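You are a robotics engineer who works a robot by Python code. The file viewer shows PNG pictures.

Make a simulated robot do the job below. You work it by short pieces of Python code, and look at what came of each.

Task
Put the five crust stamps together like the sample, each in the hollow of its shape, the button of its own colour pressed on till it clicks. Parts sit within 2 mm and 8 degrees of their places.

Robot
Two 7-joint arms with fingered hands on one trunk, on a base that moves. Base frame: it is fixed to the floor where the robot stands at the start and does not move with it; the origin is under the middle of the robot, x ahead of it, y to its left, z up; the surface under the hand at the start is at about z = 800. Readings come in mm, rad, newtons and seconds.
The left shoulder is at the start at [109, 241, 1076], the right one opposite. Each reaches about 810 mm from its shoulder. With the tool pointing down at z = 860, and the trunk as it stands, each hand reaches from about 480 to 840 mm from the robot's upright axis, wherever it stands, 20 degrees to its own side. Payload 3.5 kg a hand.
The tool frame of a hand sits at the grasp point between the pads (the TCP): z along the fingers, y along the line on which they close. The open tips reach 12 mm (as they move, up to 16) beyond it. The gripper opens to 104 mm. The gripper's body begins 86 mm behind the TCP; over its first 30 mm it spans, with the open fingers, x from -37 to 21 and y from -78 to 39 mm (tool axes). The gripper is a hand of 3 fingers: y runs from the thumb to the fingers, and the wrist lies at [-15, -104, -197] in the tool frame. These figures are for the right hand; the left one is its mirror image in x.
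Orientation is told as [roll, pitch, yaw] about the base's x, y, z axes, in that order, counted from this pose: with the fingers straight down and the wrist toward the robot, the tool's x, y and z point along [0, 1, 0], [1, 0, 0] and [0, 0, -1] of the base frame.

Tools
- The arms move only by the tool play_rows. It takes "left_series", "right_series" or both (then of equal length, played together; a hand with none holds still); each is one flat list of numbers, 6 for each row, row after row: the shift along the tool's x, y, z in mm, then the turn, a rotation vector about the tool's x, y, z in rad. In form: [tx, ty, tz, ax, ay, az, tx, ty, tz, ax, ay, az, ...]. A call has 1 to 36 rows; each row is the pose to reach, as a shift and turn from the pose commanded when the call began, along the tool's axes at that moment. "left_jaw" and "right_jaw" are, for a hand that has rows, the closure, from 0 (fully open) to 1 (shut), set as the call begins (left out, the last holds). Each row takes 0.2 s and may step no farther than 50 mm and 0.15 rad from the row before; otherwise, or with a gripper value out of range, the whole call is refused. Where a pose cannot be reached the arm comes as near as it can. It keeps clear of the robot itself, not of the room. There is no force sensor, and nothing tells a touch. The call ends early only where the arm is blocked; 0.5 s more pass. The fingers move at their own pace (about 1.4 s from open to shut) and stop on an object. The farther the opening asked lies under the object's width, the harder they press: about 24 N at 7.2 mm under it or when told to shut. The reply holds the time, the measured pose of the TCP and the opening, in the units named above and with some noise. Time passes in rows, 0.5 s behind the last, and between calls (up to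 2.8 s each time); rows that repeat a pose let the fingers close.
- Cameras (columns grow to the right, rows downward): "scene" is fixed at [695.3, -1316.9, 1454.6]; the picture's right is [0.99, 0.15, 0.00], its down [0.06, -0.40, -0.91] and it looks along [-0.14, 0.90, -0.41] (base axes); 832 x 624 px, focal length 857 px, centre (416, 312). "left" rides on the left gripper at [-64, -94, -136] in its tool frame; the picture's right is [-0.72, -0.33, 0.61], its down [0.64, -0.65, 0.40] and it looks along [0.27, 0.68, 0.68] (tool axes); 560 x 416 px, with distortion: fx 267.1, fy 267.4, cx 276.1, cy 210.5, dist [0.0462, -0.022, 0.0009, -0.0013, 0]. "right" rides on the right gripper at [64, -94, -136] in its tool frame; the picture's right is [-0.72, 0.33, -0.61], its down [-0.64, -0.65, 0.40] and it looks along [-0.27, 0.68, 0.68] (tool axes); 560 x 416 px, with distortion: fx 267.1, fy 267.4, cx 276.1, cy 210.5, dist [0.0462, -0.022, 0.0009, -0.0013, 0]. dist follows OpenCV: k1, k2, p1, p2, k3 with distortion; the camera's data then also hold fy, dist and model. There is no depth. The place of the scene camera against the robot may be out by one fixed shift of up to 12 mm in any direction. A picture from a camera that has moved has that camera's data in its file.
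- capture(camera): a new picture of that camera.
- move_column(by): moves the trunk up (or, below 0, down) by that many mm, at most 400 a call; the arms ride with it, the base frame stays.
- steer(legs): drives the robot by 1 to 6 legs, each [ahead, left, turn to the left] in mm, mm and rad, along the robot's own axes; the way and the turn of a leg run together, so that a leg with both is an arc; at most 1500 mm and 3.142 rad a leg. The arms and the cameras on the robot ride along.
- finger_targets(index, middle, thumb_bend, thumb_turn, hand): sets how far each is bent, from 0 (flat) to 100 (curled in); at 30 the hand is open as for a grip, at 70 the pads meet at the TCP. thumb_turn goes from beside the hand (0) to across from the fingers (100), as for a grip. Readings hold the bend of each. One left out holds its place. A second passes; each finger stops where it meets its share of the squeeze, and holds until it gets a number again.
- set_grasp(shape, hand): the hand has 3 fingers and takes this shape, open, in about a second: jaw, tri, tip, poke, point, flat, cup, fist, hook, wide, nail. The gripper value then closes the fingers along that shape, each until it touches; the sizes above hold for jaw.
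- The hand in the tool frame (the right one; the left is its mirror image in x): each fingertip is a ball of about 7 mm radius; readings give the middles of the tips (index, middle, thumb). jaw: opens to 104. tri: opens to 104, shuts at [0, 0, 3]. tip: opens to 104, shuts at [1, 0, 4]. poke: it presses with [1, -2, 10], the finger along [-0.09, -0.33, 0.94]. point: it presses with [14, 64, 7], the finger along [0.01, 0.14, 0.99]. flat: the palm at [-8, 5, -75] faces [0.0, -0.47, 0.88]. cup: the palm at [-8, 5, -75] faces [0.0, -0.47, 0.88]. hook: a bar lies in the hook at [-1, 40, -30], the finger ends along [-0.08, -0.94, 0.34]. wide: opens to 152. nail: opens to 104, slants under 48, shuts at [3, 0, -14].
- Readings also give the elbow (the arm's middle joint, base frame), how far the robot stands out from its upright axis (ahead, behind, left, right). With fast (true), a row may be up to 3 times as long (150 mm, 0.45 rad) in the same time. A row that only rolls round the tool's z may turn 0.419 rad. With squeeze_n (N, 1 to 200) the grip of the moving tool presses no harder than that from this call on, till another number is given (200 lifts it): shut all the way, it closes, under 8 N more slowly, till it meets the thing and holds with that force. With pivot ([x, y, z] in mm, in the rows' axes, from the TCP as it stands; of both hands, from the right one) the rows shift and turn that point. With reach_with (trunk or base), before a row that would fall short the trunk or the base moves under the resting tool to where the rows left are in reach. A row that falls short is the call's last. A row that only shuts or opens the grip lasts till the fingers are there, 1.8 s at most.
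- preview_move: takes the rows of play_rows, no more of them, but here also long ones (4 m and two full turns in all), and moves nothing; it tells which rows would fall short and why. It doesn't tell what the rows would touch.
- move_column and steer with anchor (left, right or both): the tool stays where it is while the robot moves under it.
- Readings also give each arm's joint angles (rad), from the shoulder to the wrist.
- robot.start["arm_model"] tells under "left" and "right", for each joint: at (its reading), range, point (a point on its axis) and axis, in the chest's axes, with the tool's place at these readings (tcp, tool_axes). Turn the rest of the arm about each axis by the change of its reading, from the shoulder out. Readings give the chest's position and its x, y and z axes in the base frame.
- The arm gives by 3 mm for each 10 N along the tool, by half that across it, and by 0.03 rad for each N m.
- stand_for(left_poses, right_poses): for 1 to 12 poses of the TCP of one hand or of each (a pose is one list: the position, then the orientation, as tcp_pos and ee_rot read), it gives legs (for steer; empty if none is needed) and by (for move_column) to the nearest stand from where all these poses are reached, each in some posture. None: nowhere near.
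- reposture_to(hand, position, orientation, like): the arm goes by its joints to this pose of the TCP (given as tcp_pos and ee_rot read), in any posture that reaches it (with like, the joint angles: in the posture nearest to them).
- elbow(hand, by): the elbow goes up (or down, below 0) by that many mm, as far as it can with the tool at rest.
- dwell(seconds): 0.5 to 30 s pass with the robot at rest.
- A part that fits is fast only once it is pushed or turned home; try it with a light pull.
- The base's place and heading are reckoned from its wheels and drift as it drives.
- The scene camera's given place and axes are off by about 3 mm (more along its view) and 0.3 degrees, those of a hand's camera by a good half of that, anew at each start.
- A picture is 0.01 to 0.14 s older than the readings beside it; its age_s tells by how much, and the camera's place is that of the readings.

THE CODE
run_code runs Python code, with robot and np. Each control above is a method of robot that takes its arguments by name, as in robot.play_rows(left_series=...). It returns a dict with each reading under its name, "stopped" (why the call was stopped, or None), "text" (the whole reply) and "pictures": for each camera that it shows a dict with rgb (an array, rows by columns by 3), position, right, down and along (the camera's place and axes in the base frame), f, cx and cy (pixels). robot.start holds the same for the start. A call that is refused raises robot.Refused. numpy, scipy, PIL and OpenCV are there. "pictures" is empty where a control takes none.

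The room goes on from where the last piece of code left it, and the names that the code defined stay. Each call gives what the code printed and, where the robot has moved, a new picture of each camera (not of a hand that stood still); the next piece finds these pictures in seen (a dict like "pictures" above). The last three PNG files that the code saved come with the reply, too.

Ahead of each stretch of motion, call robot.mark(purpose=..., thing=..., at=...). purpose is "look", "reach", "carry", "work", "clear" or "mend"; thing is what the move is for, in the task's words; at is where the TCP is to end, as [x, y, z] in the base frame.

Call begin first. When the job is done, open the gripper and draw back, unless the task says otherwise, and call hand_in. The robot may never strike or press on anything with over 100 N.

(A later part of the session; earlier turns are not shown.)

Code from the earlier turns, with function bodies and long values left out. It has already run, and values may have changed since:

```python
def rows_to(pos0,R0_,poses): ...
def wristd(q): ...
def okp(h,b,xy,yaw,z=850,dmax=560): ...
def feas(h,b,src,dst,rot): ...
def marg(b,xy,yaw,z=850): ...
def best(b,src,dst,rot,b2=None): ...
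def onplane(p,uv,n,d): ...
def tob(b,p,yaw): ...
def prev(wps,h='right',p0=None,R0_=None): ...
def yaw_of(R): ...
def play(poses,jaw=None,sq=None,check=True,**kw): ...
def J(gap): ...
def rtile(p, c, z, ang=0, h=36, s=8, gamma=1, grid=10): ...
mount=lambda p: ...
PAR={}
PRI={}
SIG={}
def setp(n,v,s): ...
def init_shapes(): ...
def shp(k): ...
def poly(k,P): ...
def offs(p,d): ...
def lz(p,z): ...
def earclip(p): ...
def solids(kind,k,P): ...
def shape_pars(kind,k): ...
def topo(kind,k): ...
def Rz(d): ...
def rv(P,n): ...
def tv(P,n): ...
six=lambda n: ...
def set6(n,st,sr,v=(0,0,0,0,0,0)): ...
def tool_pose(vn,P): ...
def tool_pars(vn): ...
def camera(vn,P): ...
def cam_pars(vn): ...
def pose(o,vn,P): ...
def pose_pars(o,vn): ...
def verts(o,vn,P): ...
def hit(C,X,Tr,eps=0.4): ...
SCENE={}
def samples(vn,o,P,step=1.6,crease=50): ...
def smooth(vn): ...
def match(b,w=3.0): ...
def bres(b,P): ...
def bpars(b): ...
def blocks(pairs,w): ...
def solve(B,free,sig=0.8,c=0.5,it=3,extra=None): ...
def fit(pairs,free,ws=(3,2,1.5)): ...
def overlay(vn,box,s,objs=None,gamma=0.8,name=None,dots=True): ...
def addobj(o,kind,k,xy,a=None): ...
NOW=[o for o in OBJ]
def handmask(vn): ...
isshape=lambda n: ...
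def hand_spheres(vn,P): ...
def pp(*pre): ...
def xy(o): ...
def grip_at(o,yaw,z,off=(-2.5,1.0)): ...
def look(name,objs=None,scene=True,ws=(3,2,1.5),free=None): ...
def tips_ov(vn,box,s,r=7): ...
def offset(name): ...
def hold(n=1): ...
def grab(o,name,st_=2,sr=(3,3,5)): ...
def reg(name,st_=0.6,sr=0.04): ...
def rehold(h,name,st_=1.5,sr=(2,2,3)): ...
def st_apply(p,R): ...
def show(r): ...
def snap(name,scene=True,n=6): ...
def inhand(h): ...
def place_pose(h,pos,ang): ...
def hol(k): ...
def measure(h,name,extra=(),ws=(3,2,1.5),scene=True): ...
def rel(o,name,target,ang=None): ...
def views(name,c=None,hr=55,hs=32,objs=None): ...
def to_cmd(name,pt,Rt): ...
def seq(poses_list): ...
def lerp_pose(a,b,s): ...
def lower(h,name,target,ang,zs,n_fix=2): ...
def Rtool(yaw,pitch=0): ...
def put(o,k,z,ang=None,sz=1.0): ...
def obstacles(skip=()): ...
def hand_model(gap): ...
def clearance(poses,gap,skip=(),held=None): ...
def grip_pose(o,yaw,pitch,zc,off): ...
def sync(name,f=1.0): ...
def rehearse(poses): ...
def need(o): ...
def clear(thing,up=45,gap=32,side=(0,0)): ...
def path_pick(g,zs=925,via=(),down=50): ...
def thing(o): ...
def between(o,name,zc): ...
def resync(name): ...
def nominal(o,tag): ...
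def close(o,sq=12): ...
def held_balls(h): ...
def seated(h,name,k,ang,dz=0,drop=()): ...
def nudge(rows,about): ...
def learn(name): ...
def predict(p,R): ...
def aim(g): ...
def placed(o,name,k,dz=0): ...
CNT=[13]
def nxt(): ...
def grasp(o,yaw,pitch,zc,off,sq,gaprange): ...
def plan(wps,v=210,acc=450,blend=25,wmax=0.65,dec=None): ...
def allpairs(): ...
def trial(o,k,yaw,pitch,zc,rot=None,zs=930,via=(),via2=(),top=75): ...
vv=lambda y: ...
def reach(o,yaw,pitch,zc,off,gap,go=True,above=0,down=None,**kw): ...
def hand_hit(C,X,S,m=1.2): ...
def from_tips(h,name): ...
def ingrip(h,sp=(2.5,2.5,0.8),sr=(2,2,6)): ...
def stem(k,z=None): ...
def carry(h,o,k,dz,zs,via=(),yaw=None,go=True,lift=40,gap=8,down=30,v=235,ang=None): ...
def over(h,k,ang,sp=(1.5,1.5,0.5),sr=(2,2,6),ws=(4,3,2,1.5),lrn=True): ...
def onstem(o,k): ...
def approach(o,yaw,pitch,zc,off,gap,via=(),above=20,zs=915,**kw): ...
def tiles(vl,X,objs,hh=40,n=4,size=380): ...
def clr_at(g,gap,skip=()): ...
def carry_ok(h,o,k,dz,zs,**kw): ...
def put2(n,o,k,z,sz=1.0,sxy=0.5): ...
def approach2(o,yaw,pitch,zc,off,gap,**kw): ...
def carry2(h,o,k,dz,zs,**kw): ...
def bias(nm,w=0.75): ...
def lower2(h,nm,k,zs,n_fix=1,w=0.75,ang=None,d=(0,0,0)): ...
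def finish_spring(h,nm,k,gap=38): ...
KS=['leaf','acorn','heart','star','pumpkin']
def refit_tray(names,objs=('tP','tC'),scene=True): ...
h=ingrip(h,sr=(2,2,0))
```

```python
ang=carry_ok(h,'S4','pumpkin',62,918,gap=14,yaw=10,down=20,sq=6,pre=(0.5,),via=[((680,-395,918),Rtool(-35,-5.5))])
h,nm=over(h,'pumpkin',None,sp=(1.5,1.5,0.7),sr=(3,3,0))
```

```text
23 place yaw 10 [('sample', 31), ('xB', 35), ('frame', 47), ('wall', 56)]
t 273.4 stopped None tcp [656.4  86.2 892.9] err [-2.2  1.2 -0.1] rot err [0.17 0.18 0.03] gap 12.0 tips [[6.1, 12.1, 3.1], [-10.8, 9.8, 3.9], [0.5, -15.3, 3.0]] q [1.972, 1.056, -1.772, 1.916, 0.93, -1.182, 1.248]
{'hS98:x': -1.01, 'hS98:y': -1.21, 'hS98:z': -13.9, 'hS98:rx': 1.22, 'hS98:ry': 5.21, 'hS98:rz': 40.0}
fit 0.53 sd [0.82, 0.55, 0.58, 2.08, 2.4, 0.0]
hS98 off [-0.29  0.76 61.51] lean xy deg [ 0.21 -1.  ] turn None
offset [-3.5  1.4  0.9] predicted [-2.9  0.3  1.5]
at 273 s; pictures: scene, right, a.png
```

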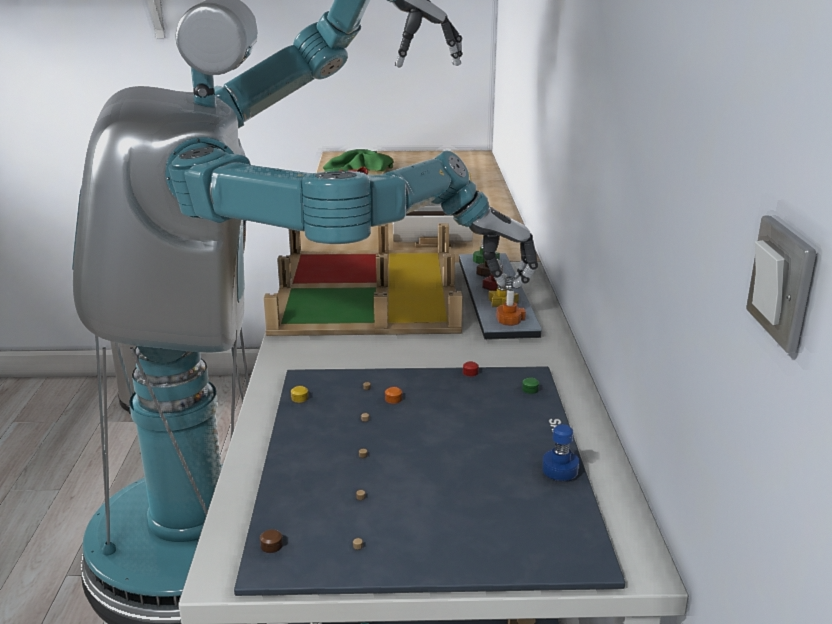

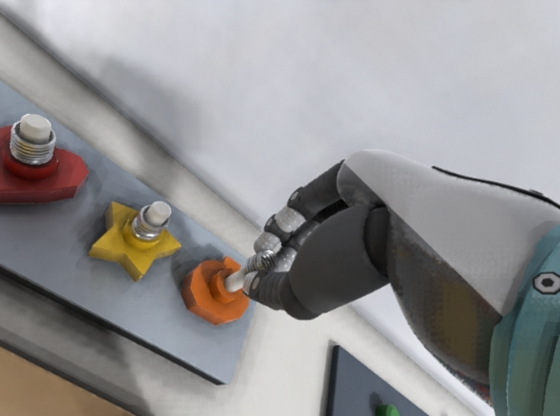

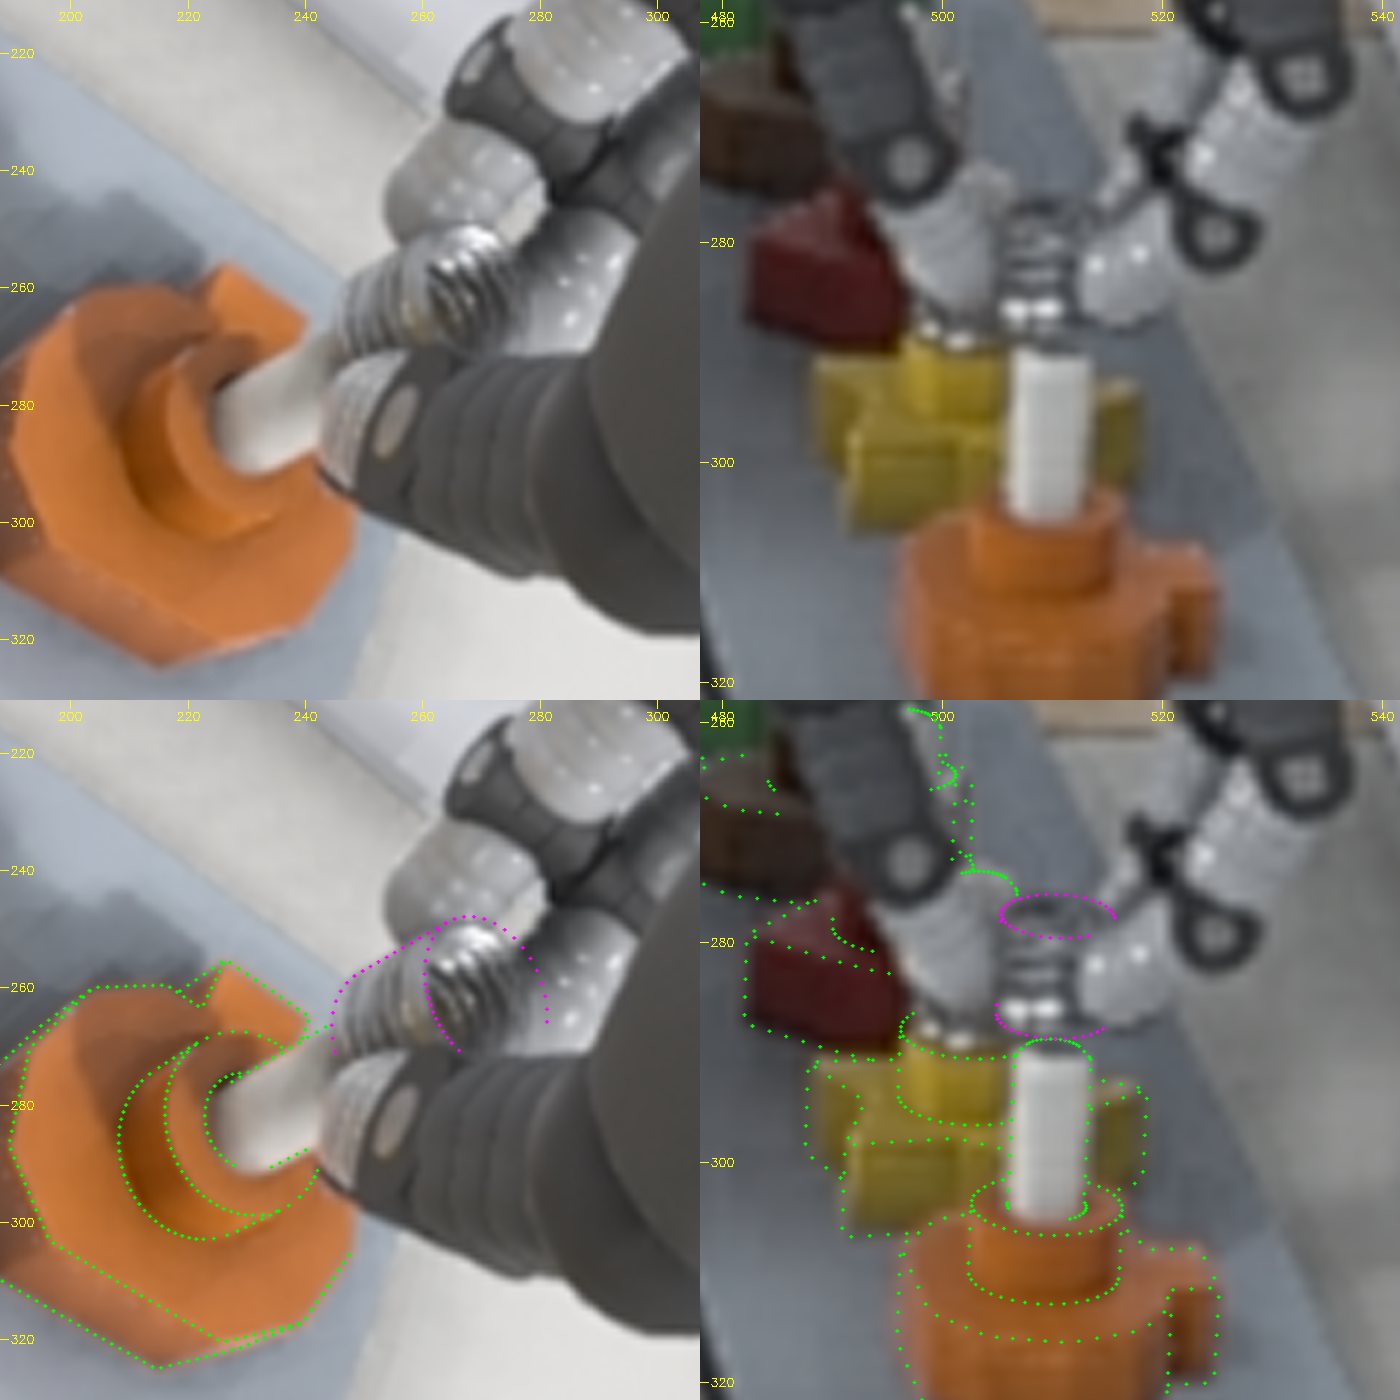

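```python
PAR[h+':rx']=0.4
r=play(lower2(h,nm,'pumpkin',[60,57.5,55,52,48],n_fix=1,w=0.6))
h,nm=over(h,'pumpkin',None,sp=(1.2,1.2,1.5),sr=(3,3,0),lrn=True)
```

```text
t 274.8 stopped None tcp [655.2  85.4 878.3] err [-3.4  0.5 -0.9] rot err [ 0.36  0.25 -0.08] gap 11.2 tips [[5.4, 12.7, 3.9], [-10.8, 9.8, 3.9], [0.0, -14.3, 3.5]] q [1.941, 1.059, -1.78, 1.915, 0.897, -1.159, 1.265]
{'hS99:x': -1.41, 'hS99:y': -1.4, 'hS99:z': -14.28, 'hS99:rx': 1.56, 'hS99:ry': 5.15, 'hS99:rz': 40.0}
fit 0.54 sd [0.78, 0.58, 0.81, 1.85, 2.35, 0.0]
hS99 off [-0.29 -1.14 47.11] lean xy deg [ 0.3  -1.39] turn None
offset [-3.1 -0.1  0.7] predicted [-3.   0.5  1.4]
at 275 s; pictures: scene, right, a.png
```

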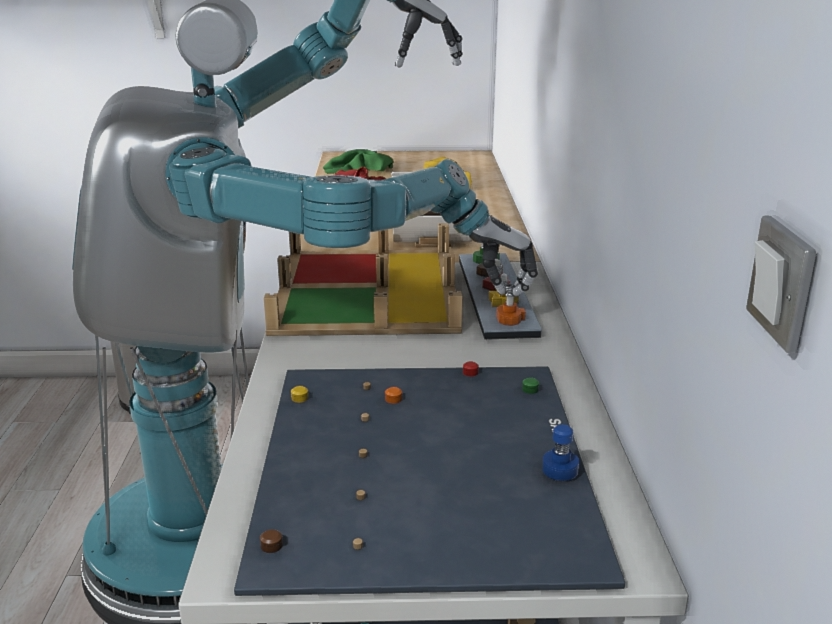

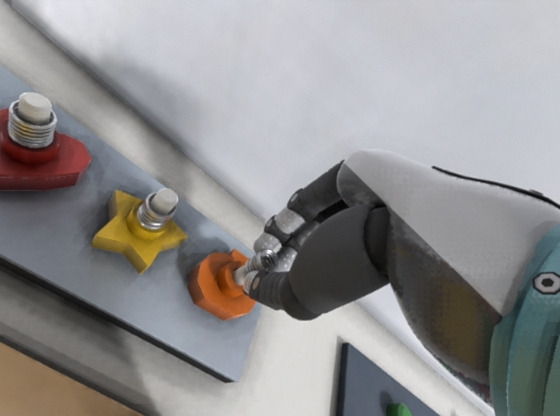

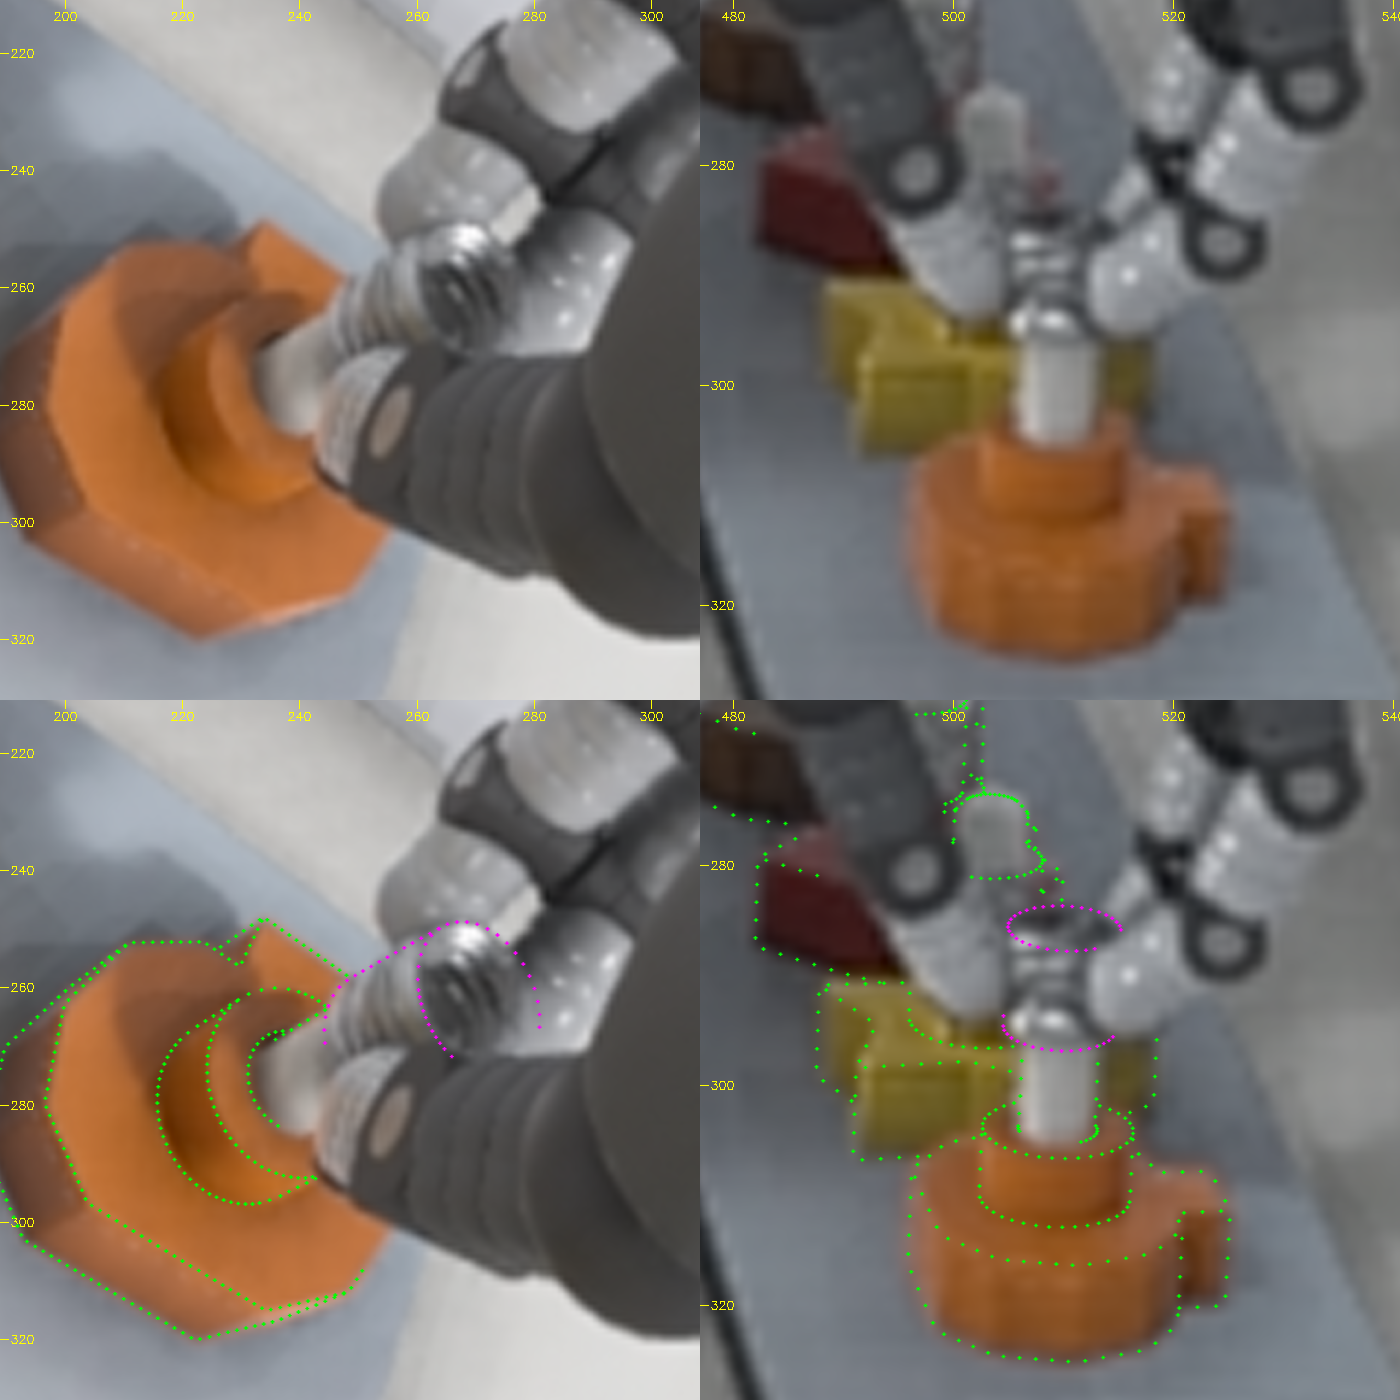

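```python
k='pumpkin';PAR[h+':rx']=0.6
r=play(lower2(h,nm,k,[43,38,33.5,30.3,28.8]))
h,nm=over(h,k,None,sp=(1.2,1.2,1.5),sr=(3,3,0),lrn=False)
z=pose(h,'R'+nm,PAR)[0][2]-PAR['ztray'];assert z<31,z
put2('tS'+k,'S0',k,28.8);r=clear('spring',up=40,gap=42);placed('tS'+k,nxt(),k,dz=28.8)
```

```text
t 276.0 stopped None tcp [654.6  84.8 860.9] err [-4.1 -1.   0.5] rot err [ 0.01 -0.05  0.01] gap 11.2 tips [[5.4, 12.7, 3.9], [-10.8, 9.8, 3.9], [0.0, -14.3, 3.5]] q [1.901, 1.051, -1.791, 1.916, 0.84, -1.147, 1.299]
{'hS100:x': -1.11, 'hS100:y': -1.1, 'hS100:z': -13.71, 'hS100:rx': 0.58, 'hS100:ry': 5.95, 'hS100:rz': 40.0}
fit 0.65 sd [0.74, 0.48, 0.88, 1.92, 2.14, 0.0]
hS100 off [-0.48 -1.15 29.56] lean xy deg [0.46 0.4 ] turn None
offset [-3.8 -1.2  1.3]
t 278.6 stopped None tcp [655.5  84.2 900.5] err [-3.2 -1.6  0.1] rot err [ 0.01 -0.05  0.01] gap 40.9 tips [[6.4, 28.3, 4.5], [-12.0, 28.0, 3.4], [-0.1, -28.2, 2.7]] q [2.004, 1.056, -1.784, 1.922, 0.942, -1.199, 1.239]
fit 0.55 tool [655.8  84.5 901.1] minus cmd [-2.9 -1.2  0.7] rpy [-1.01 -5.31 10.04]
{'v101:x': 0.01, 'v101:y': -0.93, 'v101:z': 0.13, 'v101:rx': -0.01, 'v101:ry': -0.01, 'v101:rz': 0.05}
{'tSpumpkin:x': 655.67, 'tSpumpkin:y': 84.04, 'tSpumpkin:z': 847.73, 'tSpumpkin:rx': 0.17, 'tSpumpkin:ry': 0.0, 'tSpumpkin:rz': 0.0}
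fit 0.56 sd [0.39, 0.32, 0.62, 0.93, 0.94, 0.0]
tSpumpkin off [ 0.27 -0.33  0.5 ] lean xy deg [ 0.   -0.17] turn -12.48
offset [-2.9 -1.2  0.7] predicted [-3.   0.4  1.3]
at 279 s; pictures: scene, right, a.png
```

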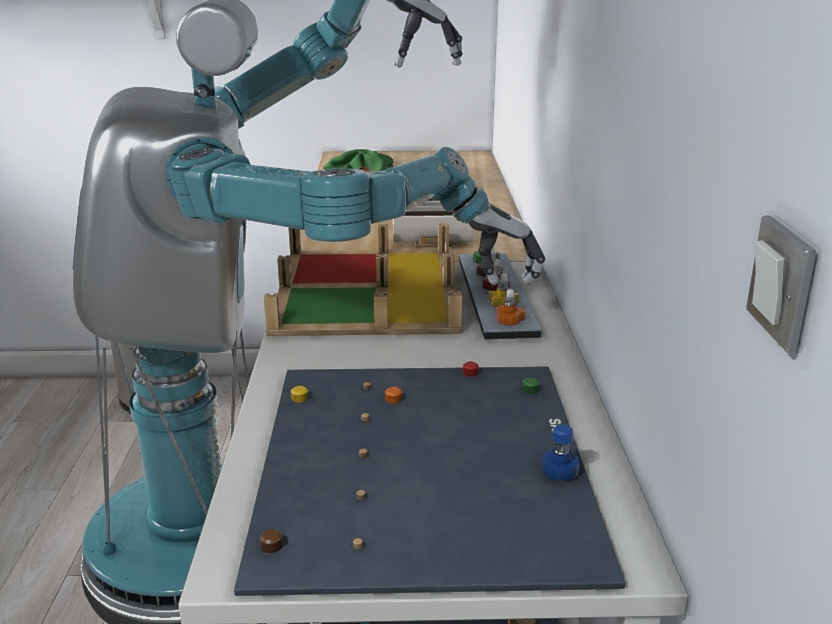

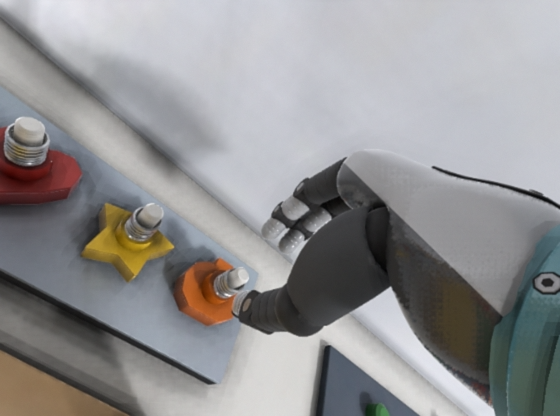

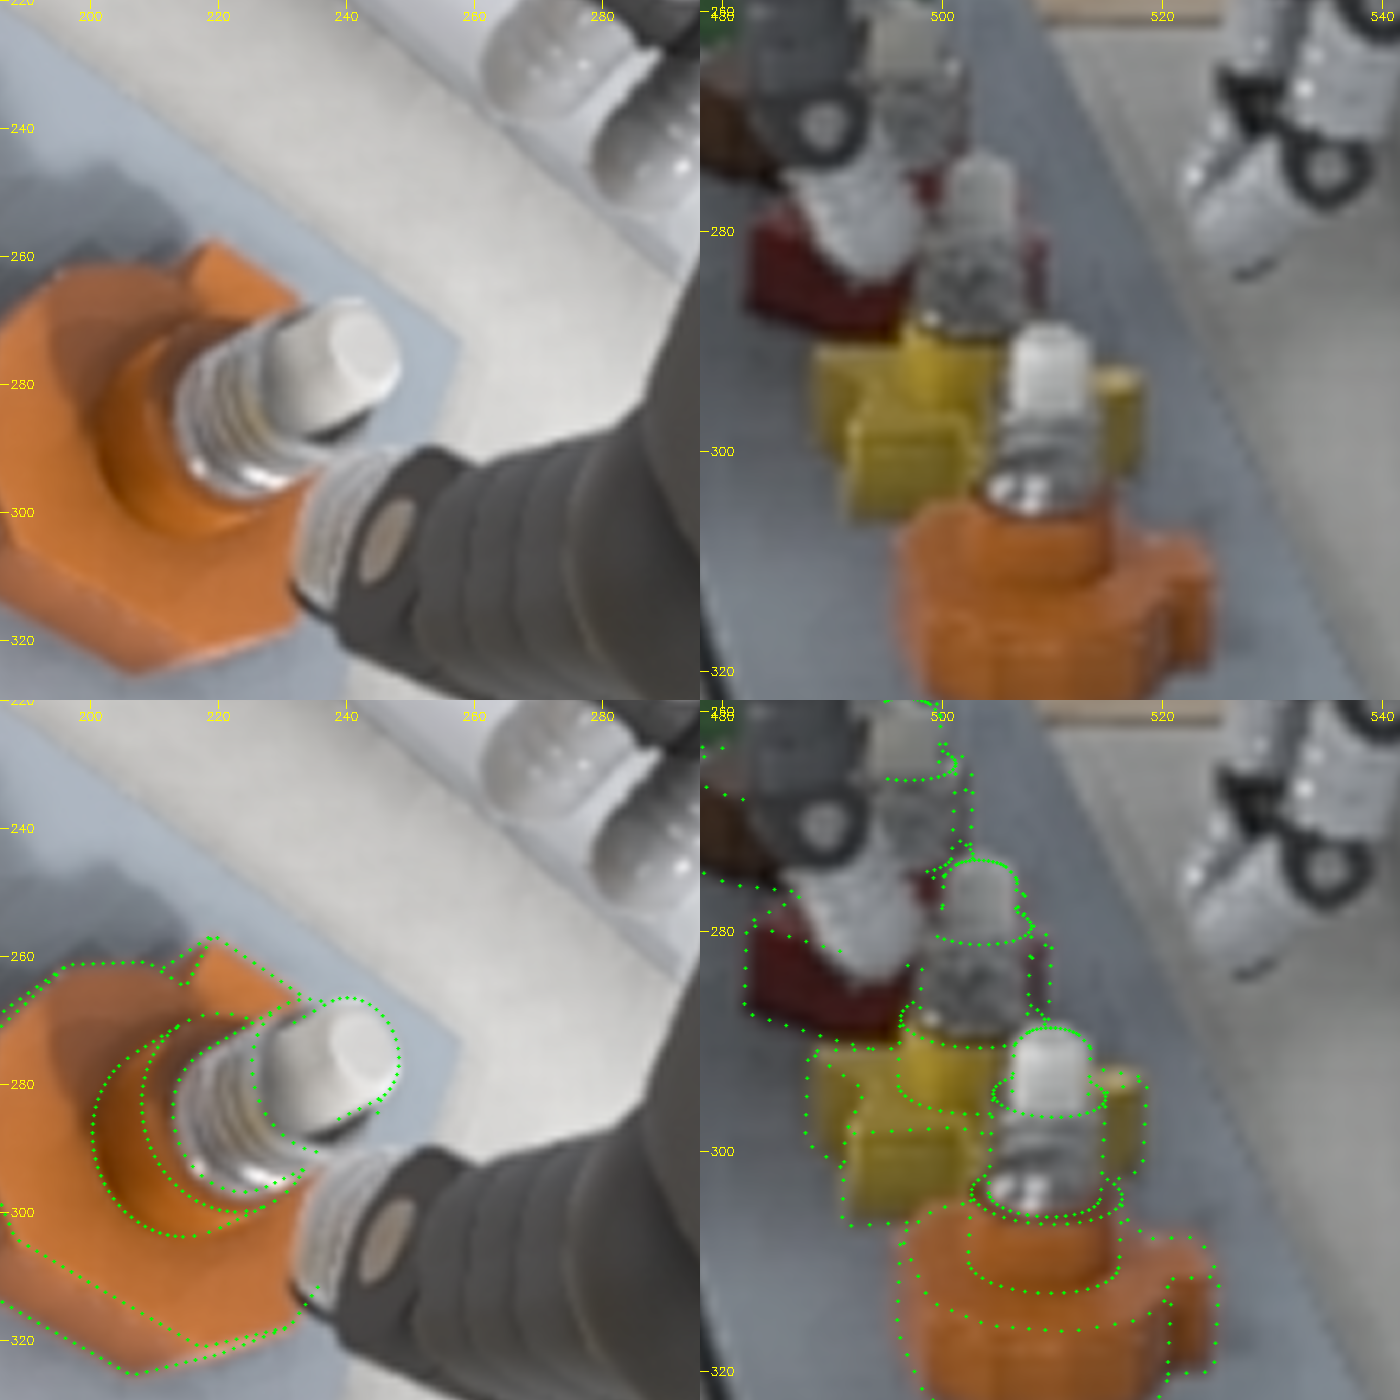

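```python
def refit_all(names,snames,objs=('tP','tC','tS','tB')):
    for o in NOW:
        if o[:2] in objs:
            for c,s in (('x',1),('y',1),('z',1),('rx',1),('ry',1)): setp(o+':'+c,PAR[o+':'+c],s)
            if o[1]=='C': setp(o+':rz',PAR[o+':rz'],2)
    pairs=[('R'+n,o) for n in names for o in SCENE['R'+n] if o[0] in 'th']
    pairs+=[('S'+n,o) for n in snames for o in SCENE['S'+n] if o[:2] in objs]
    fr=lambda n:any(n.startswith('v'+m+':') for m in names) or (n[:2] in objs and not (n[1]!='C' and n.endswith('rz')))
    r,B=fit(pairs,fr,(2,1.5));print(r)
    for k in KS:
        for t in objs:
            if t+k in NOW:
                p,R=pose(t+k,None,PAR);print(t+k,(p-hol(k)).round(2),'lean',np.degrees(R[:2,2]).round(2),'turn',round((PAR[t+k+':rz']-PAR['tray:a']+36)%72-36,2) if t in('tP','tC') else '')
    return B
SAVE=(dict(PAR),dict(PRI),dict(SIG))
B=refit_all(['80','84','85','87','91','94','98','99','101'],['95','97','90'])
for k in KS: print(k,stem(k).round(2))
```

```text
0.31
tPleaf [ 0.27 -0.33 -4.05] lean [0.01 0.01] turn -1.46
tCleaf [ 0.29 -0.59 -0.15] lean [0.09 0.1 ] turn 0.19
tSleaf [ 0.08  0.42 28.87] lean [-0.24 -0.38] turn 
tPacorn [-0.1   0.16 -4.07] lean [0.31 0.12] turn -0.9
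tCacorn [-0.26  0.24 -0.08] lean [ 0.23 -0.  ] turn 2.16
tSacorn [ 0.24  1.24 29.19] lean [-0.23  0.23] turn 
tPheart [-0.    1.17 -4.14] lean [0.14 0.04] turn 0.04
tCheart [ 0.42  1.49 -0.13] lean [ 0.75 -0.07] turn 1.06
tSheart [-0.14  0.99 29.11] lean [-0.62 -0.23] turn 
tPstar [ 0.98 -0.11 -3.87] lean [-0.11  0.07] turn -0.58
tCstar [ 0.86 -0.18  0.64] lean [-0.37 -0.12] turn 1.43
tSstar [-0.06 -0.27 29.41] lean [0.58 0.13] turn 
tPpumpkin [ 0.4   0.27 -3.88] lean [0.03 0.07] turn -0.12
tCpumpkin [ 0.77  0.91 -0.38] lean [-0.12  0.11] turn 1.13
tSpumpkin [-0.04 -0.46 29.2 ] lean [ 0.03 -0.32] turn 
leaf [591.69 373.04 818.43]
acorn [607.58 301.38 818.43]
heart [623.53 230.07 818.43]
star [640.28 156.56 818.43]
pumpkin [655.83  84.7  818.43]
at 279 s; pictures: none, as the robot has not moved
```

```python
print([(y,clr_at(grip_pose('Bleaf',y,-2,9.5,(-1.5,-1)),42,('Bleaf',))[:2]) for y in (-15,0,15)])
r=approach2('Bleaf',5,-2,9.5,(-1.5,-1.5),42,above=22)
```

```text
[(-15, [('wall', 45), ('Bheart', 47)]), (0, [('wall', 43), ('Bheart', 50)]), (15, [('wall', 43), ('Bheart', 57)])]
14 [('Bleaf', 14), ('tPpumpkin', 22), ('tSpumpkin', 28), ('wall', 43)]
t 281.8 stopped None tcp [ 702.8 -148.7  844.7] err [-2.   1.2 -0.5] rot err [-0.12 -0.13  0.15] gap 40.9 tips [[6.4, 28.3, 4.5], [-12.0, 28.0, 3.4], [-0.1, -28.2, 2.7]] q [1.848, 1.454, -1.761, 1.59, 1.189, -0.82, 0.625]
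fit 0.2 tool [ 703.  -149.9  845.2] minus cmd [-1.8  0.   0. ] rpy [-0.21 -2.21  5.05]
{'v102:x': 0.34, 'v102:y': -0.49, 'v102:z': -0.3, 'v102:rx': -0.0, 'v102:ry': 0.0, 'v102:rz': 0.0}
moved [ 0.11 -0.01]
{'Bleaf:x': 700.32, 'Bleaf:y': -151.6}
at 282 s; pictures: scene, right, a.png
```

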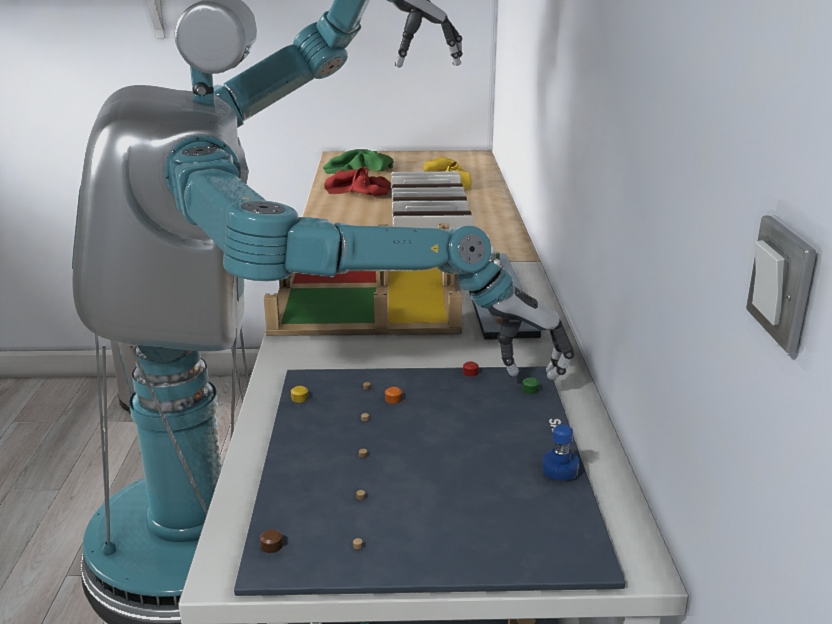

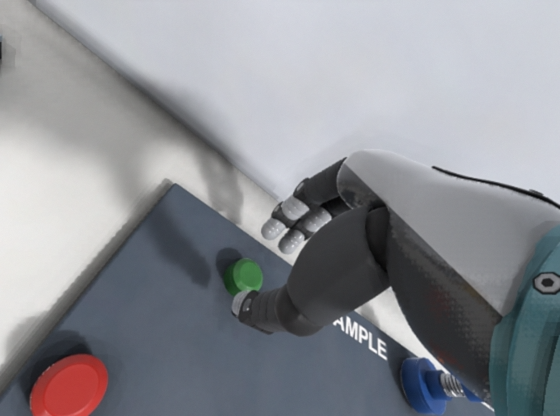

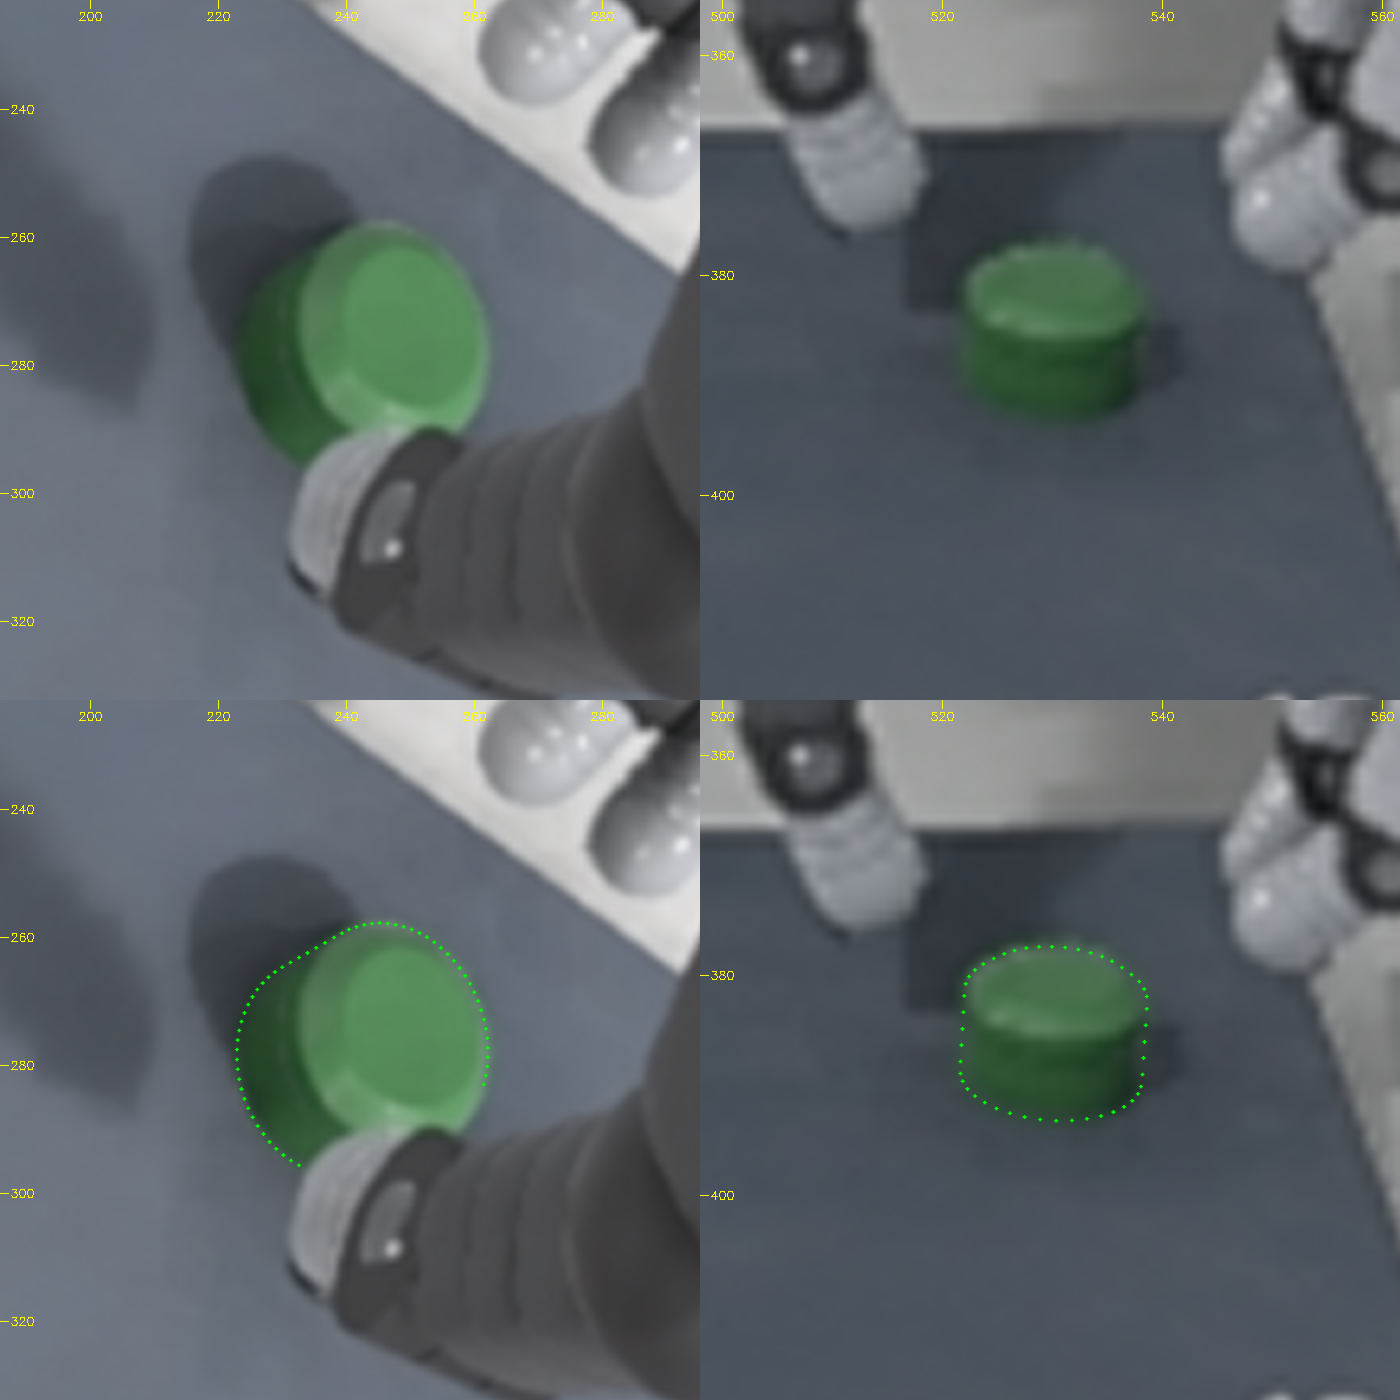

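```python
h=grasp('Bleaf',5,-2,9.2,(-1.5,-1.5),15,(12,27))
h=ingrip(h,sr=(2,2,0));learn(str(CNT[0]))
```

```text
fit 0.18 tool [ 703.  -149.9  845.3] minus cmd [-1.8  0.   0.1] rpy [-0.21 -2.21  5.05]
{'v103:x': 0.33, 'v103:y': -0.48, 'v103:z': -0.24, 'v103:rx': -0.0, 'v103:ry': 0.0, 'v103:rz': 0.01}
offset [-1.8  0.   0.1] predicted [-3.4 -0.1  0.4]
moved [ 0. -0.]
{'Bleaf:x': 700.32, 'Bleaf:y': -151.61}
t 282.8 stopped None tcp [ 700.7 -149.2  823.1] err [-3.3  0.7  0.1] rot err [-0.   -0.23 -0.07] gap 41.4 tips [[6.4, 28.3, 4.5], [-12.0, 28.0, 3.4], [-0.1, -28.2, 2.7]] q [1.799, 1.445, -1.78, 1.583, 1.155, -0.761, 0.665]
t 284.4 stopped None tcp [ 700.8 -148.9  823.1] err [-3.2  1.   0.1] rot err [-0.01 -0.12  0.04] gap 13.7 tips [[5.8, 11.8, 4.8], [-11.3, 13.1, 4.2], [-0.1, -21.2, 2.7]] q [1.801, 1.445, -1.778, 1.583, 1.157, -0.761, 0.663]
fit 0.28 tool [ 701.1 -148.9  825.1] minus cmd [-3.   1.1  2. ] rpy [-0.14 -2.16  5.14]
{'v104:x': 0.5, 'v104:y': -0.33, 'v104:z': -0.64, 'v104:rx': -0.0, 'v104:ry': -0.0, 'v104:rz': 0.0}
axis from tips [-3.8 -3.6]
{'hBleaf104:x': -5.63, 'hBleaf104:y': -3.76, 'hBleaf104:z': -13.23, 'hBleaf104:rx': -0.17, 'hBleaf104:ry': 2.0, 'hBleaf104:rz': -5.0}
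fit 0.3 sd [0.44, 0.39, 0.46, 1.78, 1.9, 0.0]
offset [-2.9  1.1  1.8] predicted [-2.9 -0.1  0.3]
at 284 s; pictures: scene, right, a.png
```

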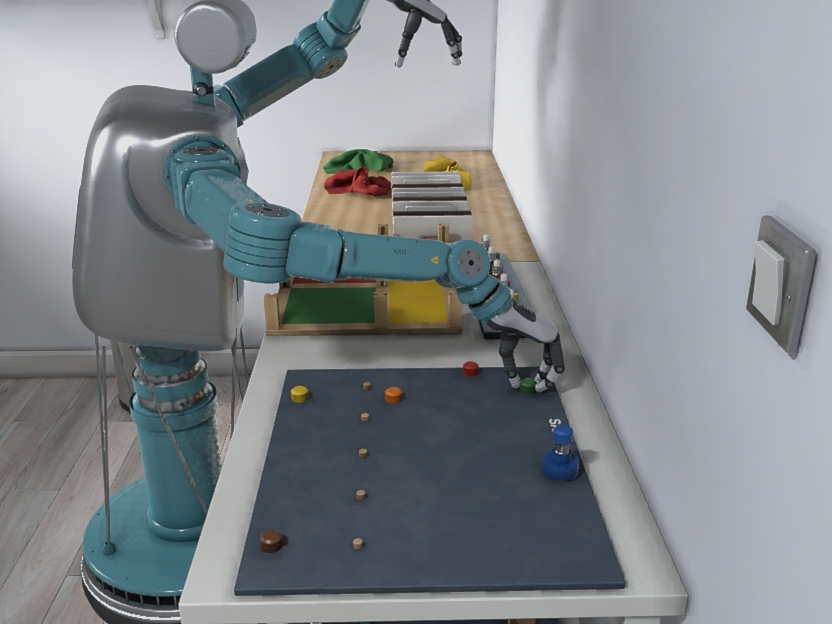

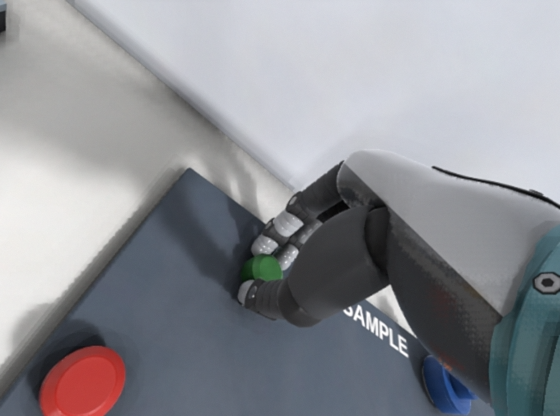

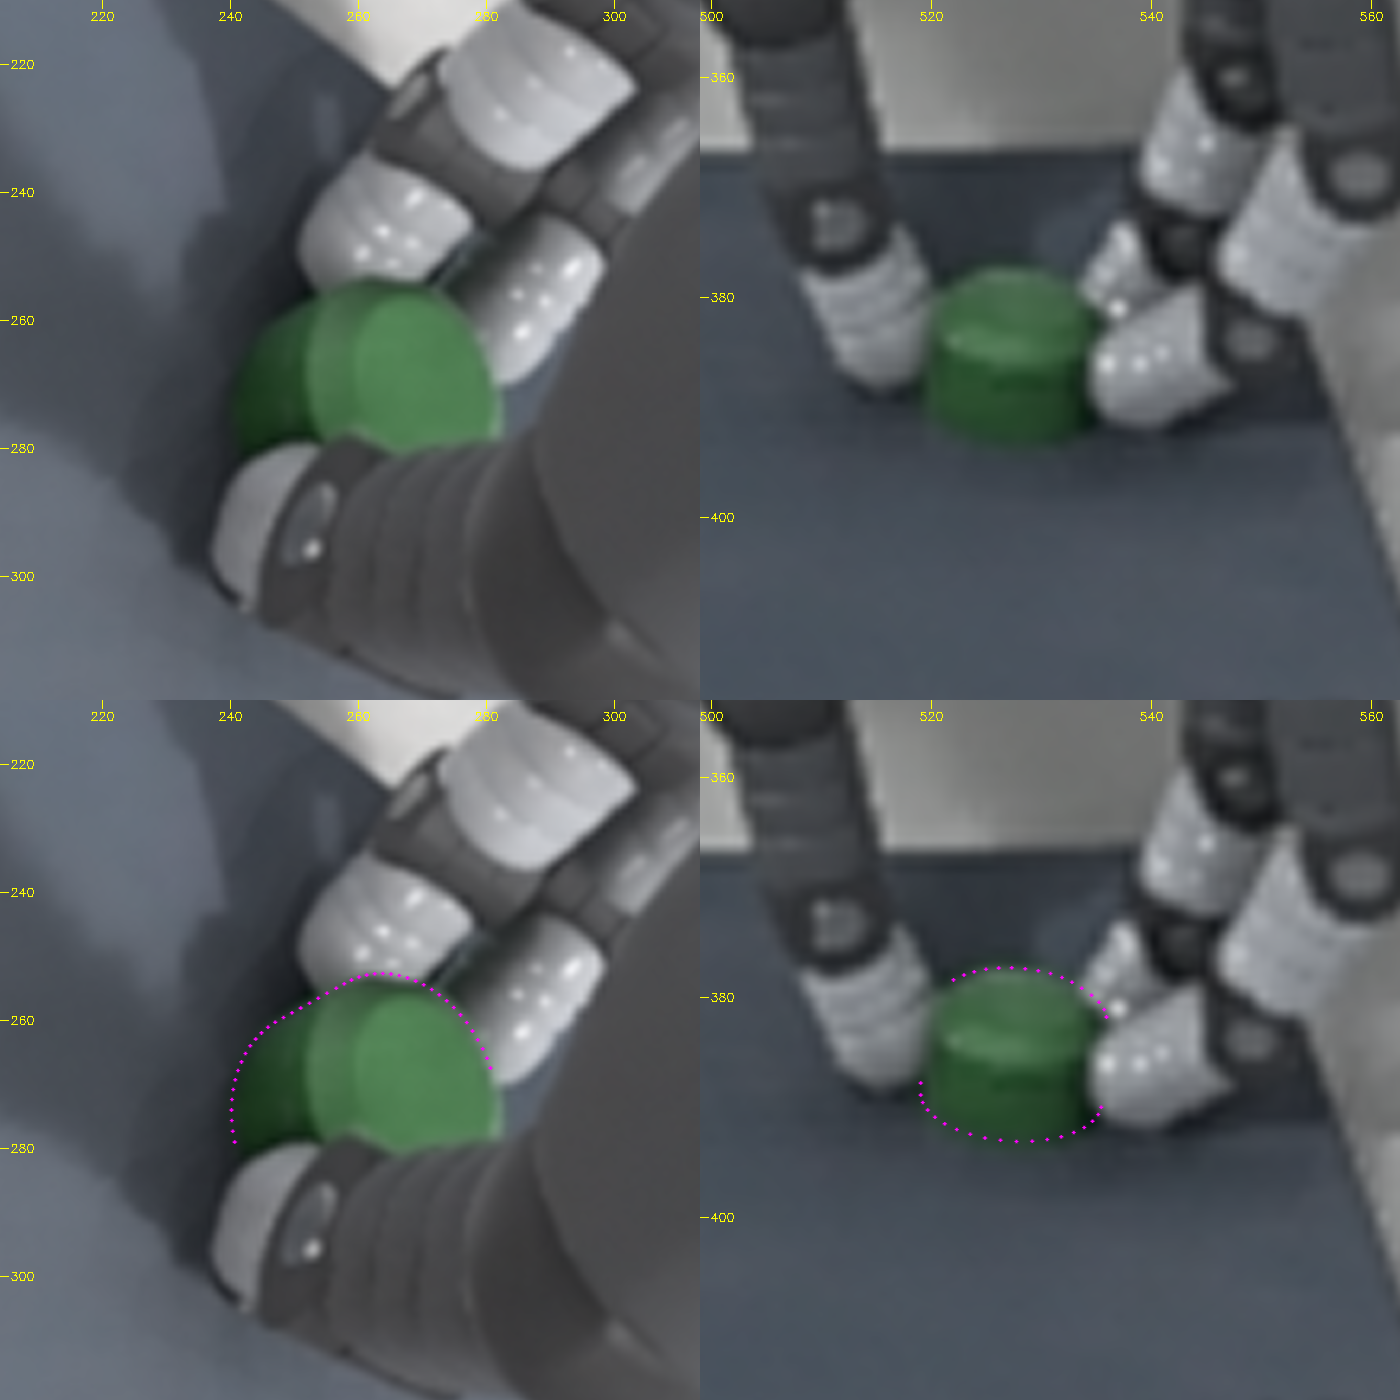

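```python
ang=carry2(h,'Bleaf','leaf',61,912,gap=20,yaw=15,down=20,pre=(0.5,))
h,nm=over(h,'leaf',None,sp=(1.5,1.5,0.7),sr=(3,3,0))
```

```text
22 place yaw 15 [('tPpumpkin', 27), ('tPstar', 27), ('tPheart', 28), ('tPacorn', 29)]
t 289.1 stopped None tcp [595.7 377.2 892.7] err [-3.2 -0.4  1.4] rot err [0.11 0.21 0.25] gap 0.0 tips [[9.9, 0.7, 3.1], [-11.1, 2.1, 1.9], [-0.9, -2.5, 0.6]] q [1.934, 0.164, -1.723, 1.314, 1.047, -1.3, 1.4]
{'hBleaf105:x': -7.01, 'hBleaf105:y': -3.42, 'hBleaf105:z': -13.29, 'hBleaf105:rx': -0.6, 'hBleaf105:ry': 0.98, 'hBleaf105:rz': -5.0}
fit 0.31 sd [0.61, 0.58, 0.63, 2.69, 2.84, 0.0]
hBleaf105 off [-1.47  0.84 61.19] lean xy deg [-0.96  0.11] turn None
offset [-3.2  1.2  1.8] predicted [-3.2  0.3  1.6]
at 289 s; pictures: scene, right, a.png
```

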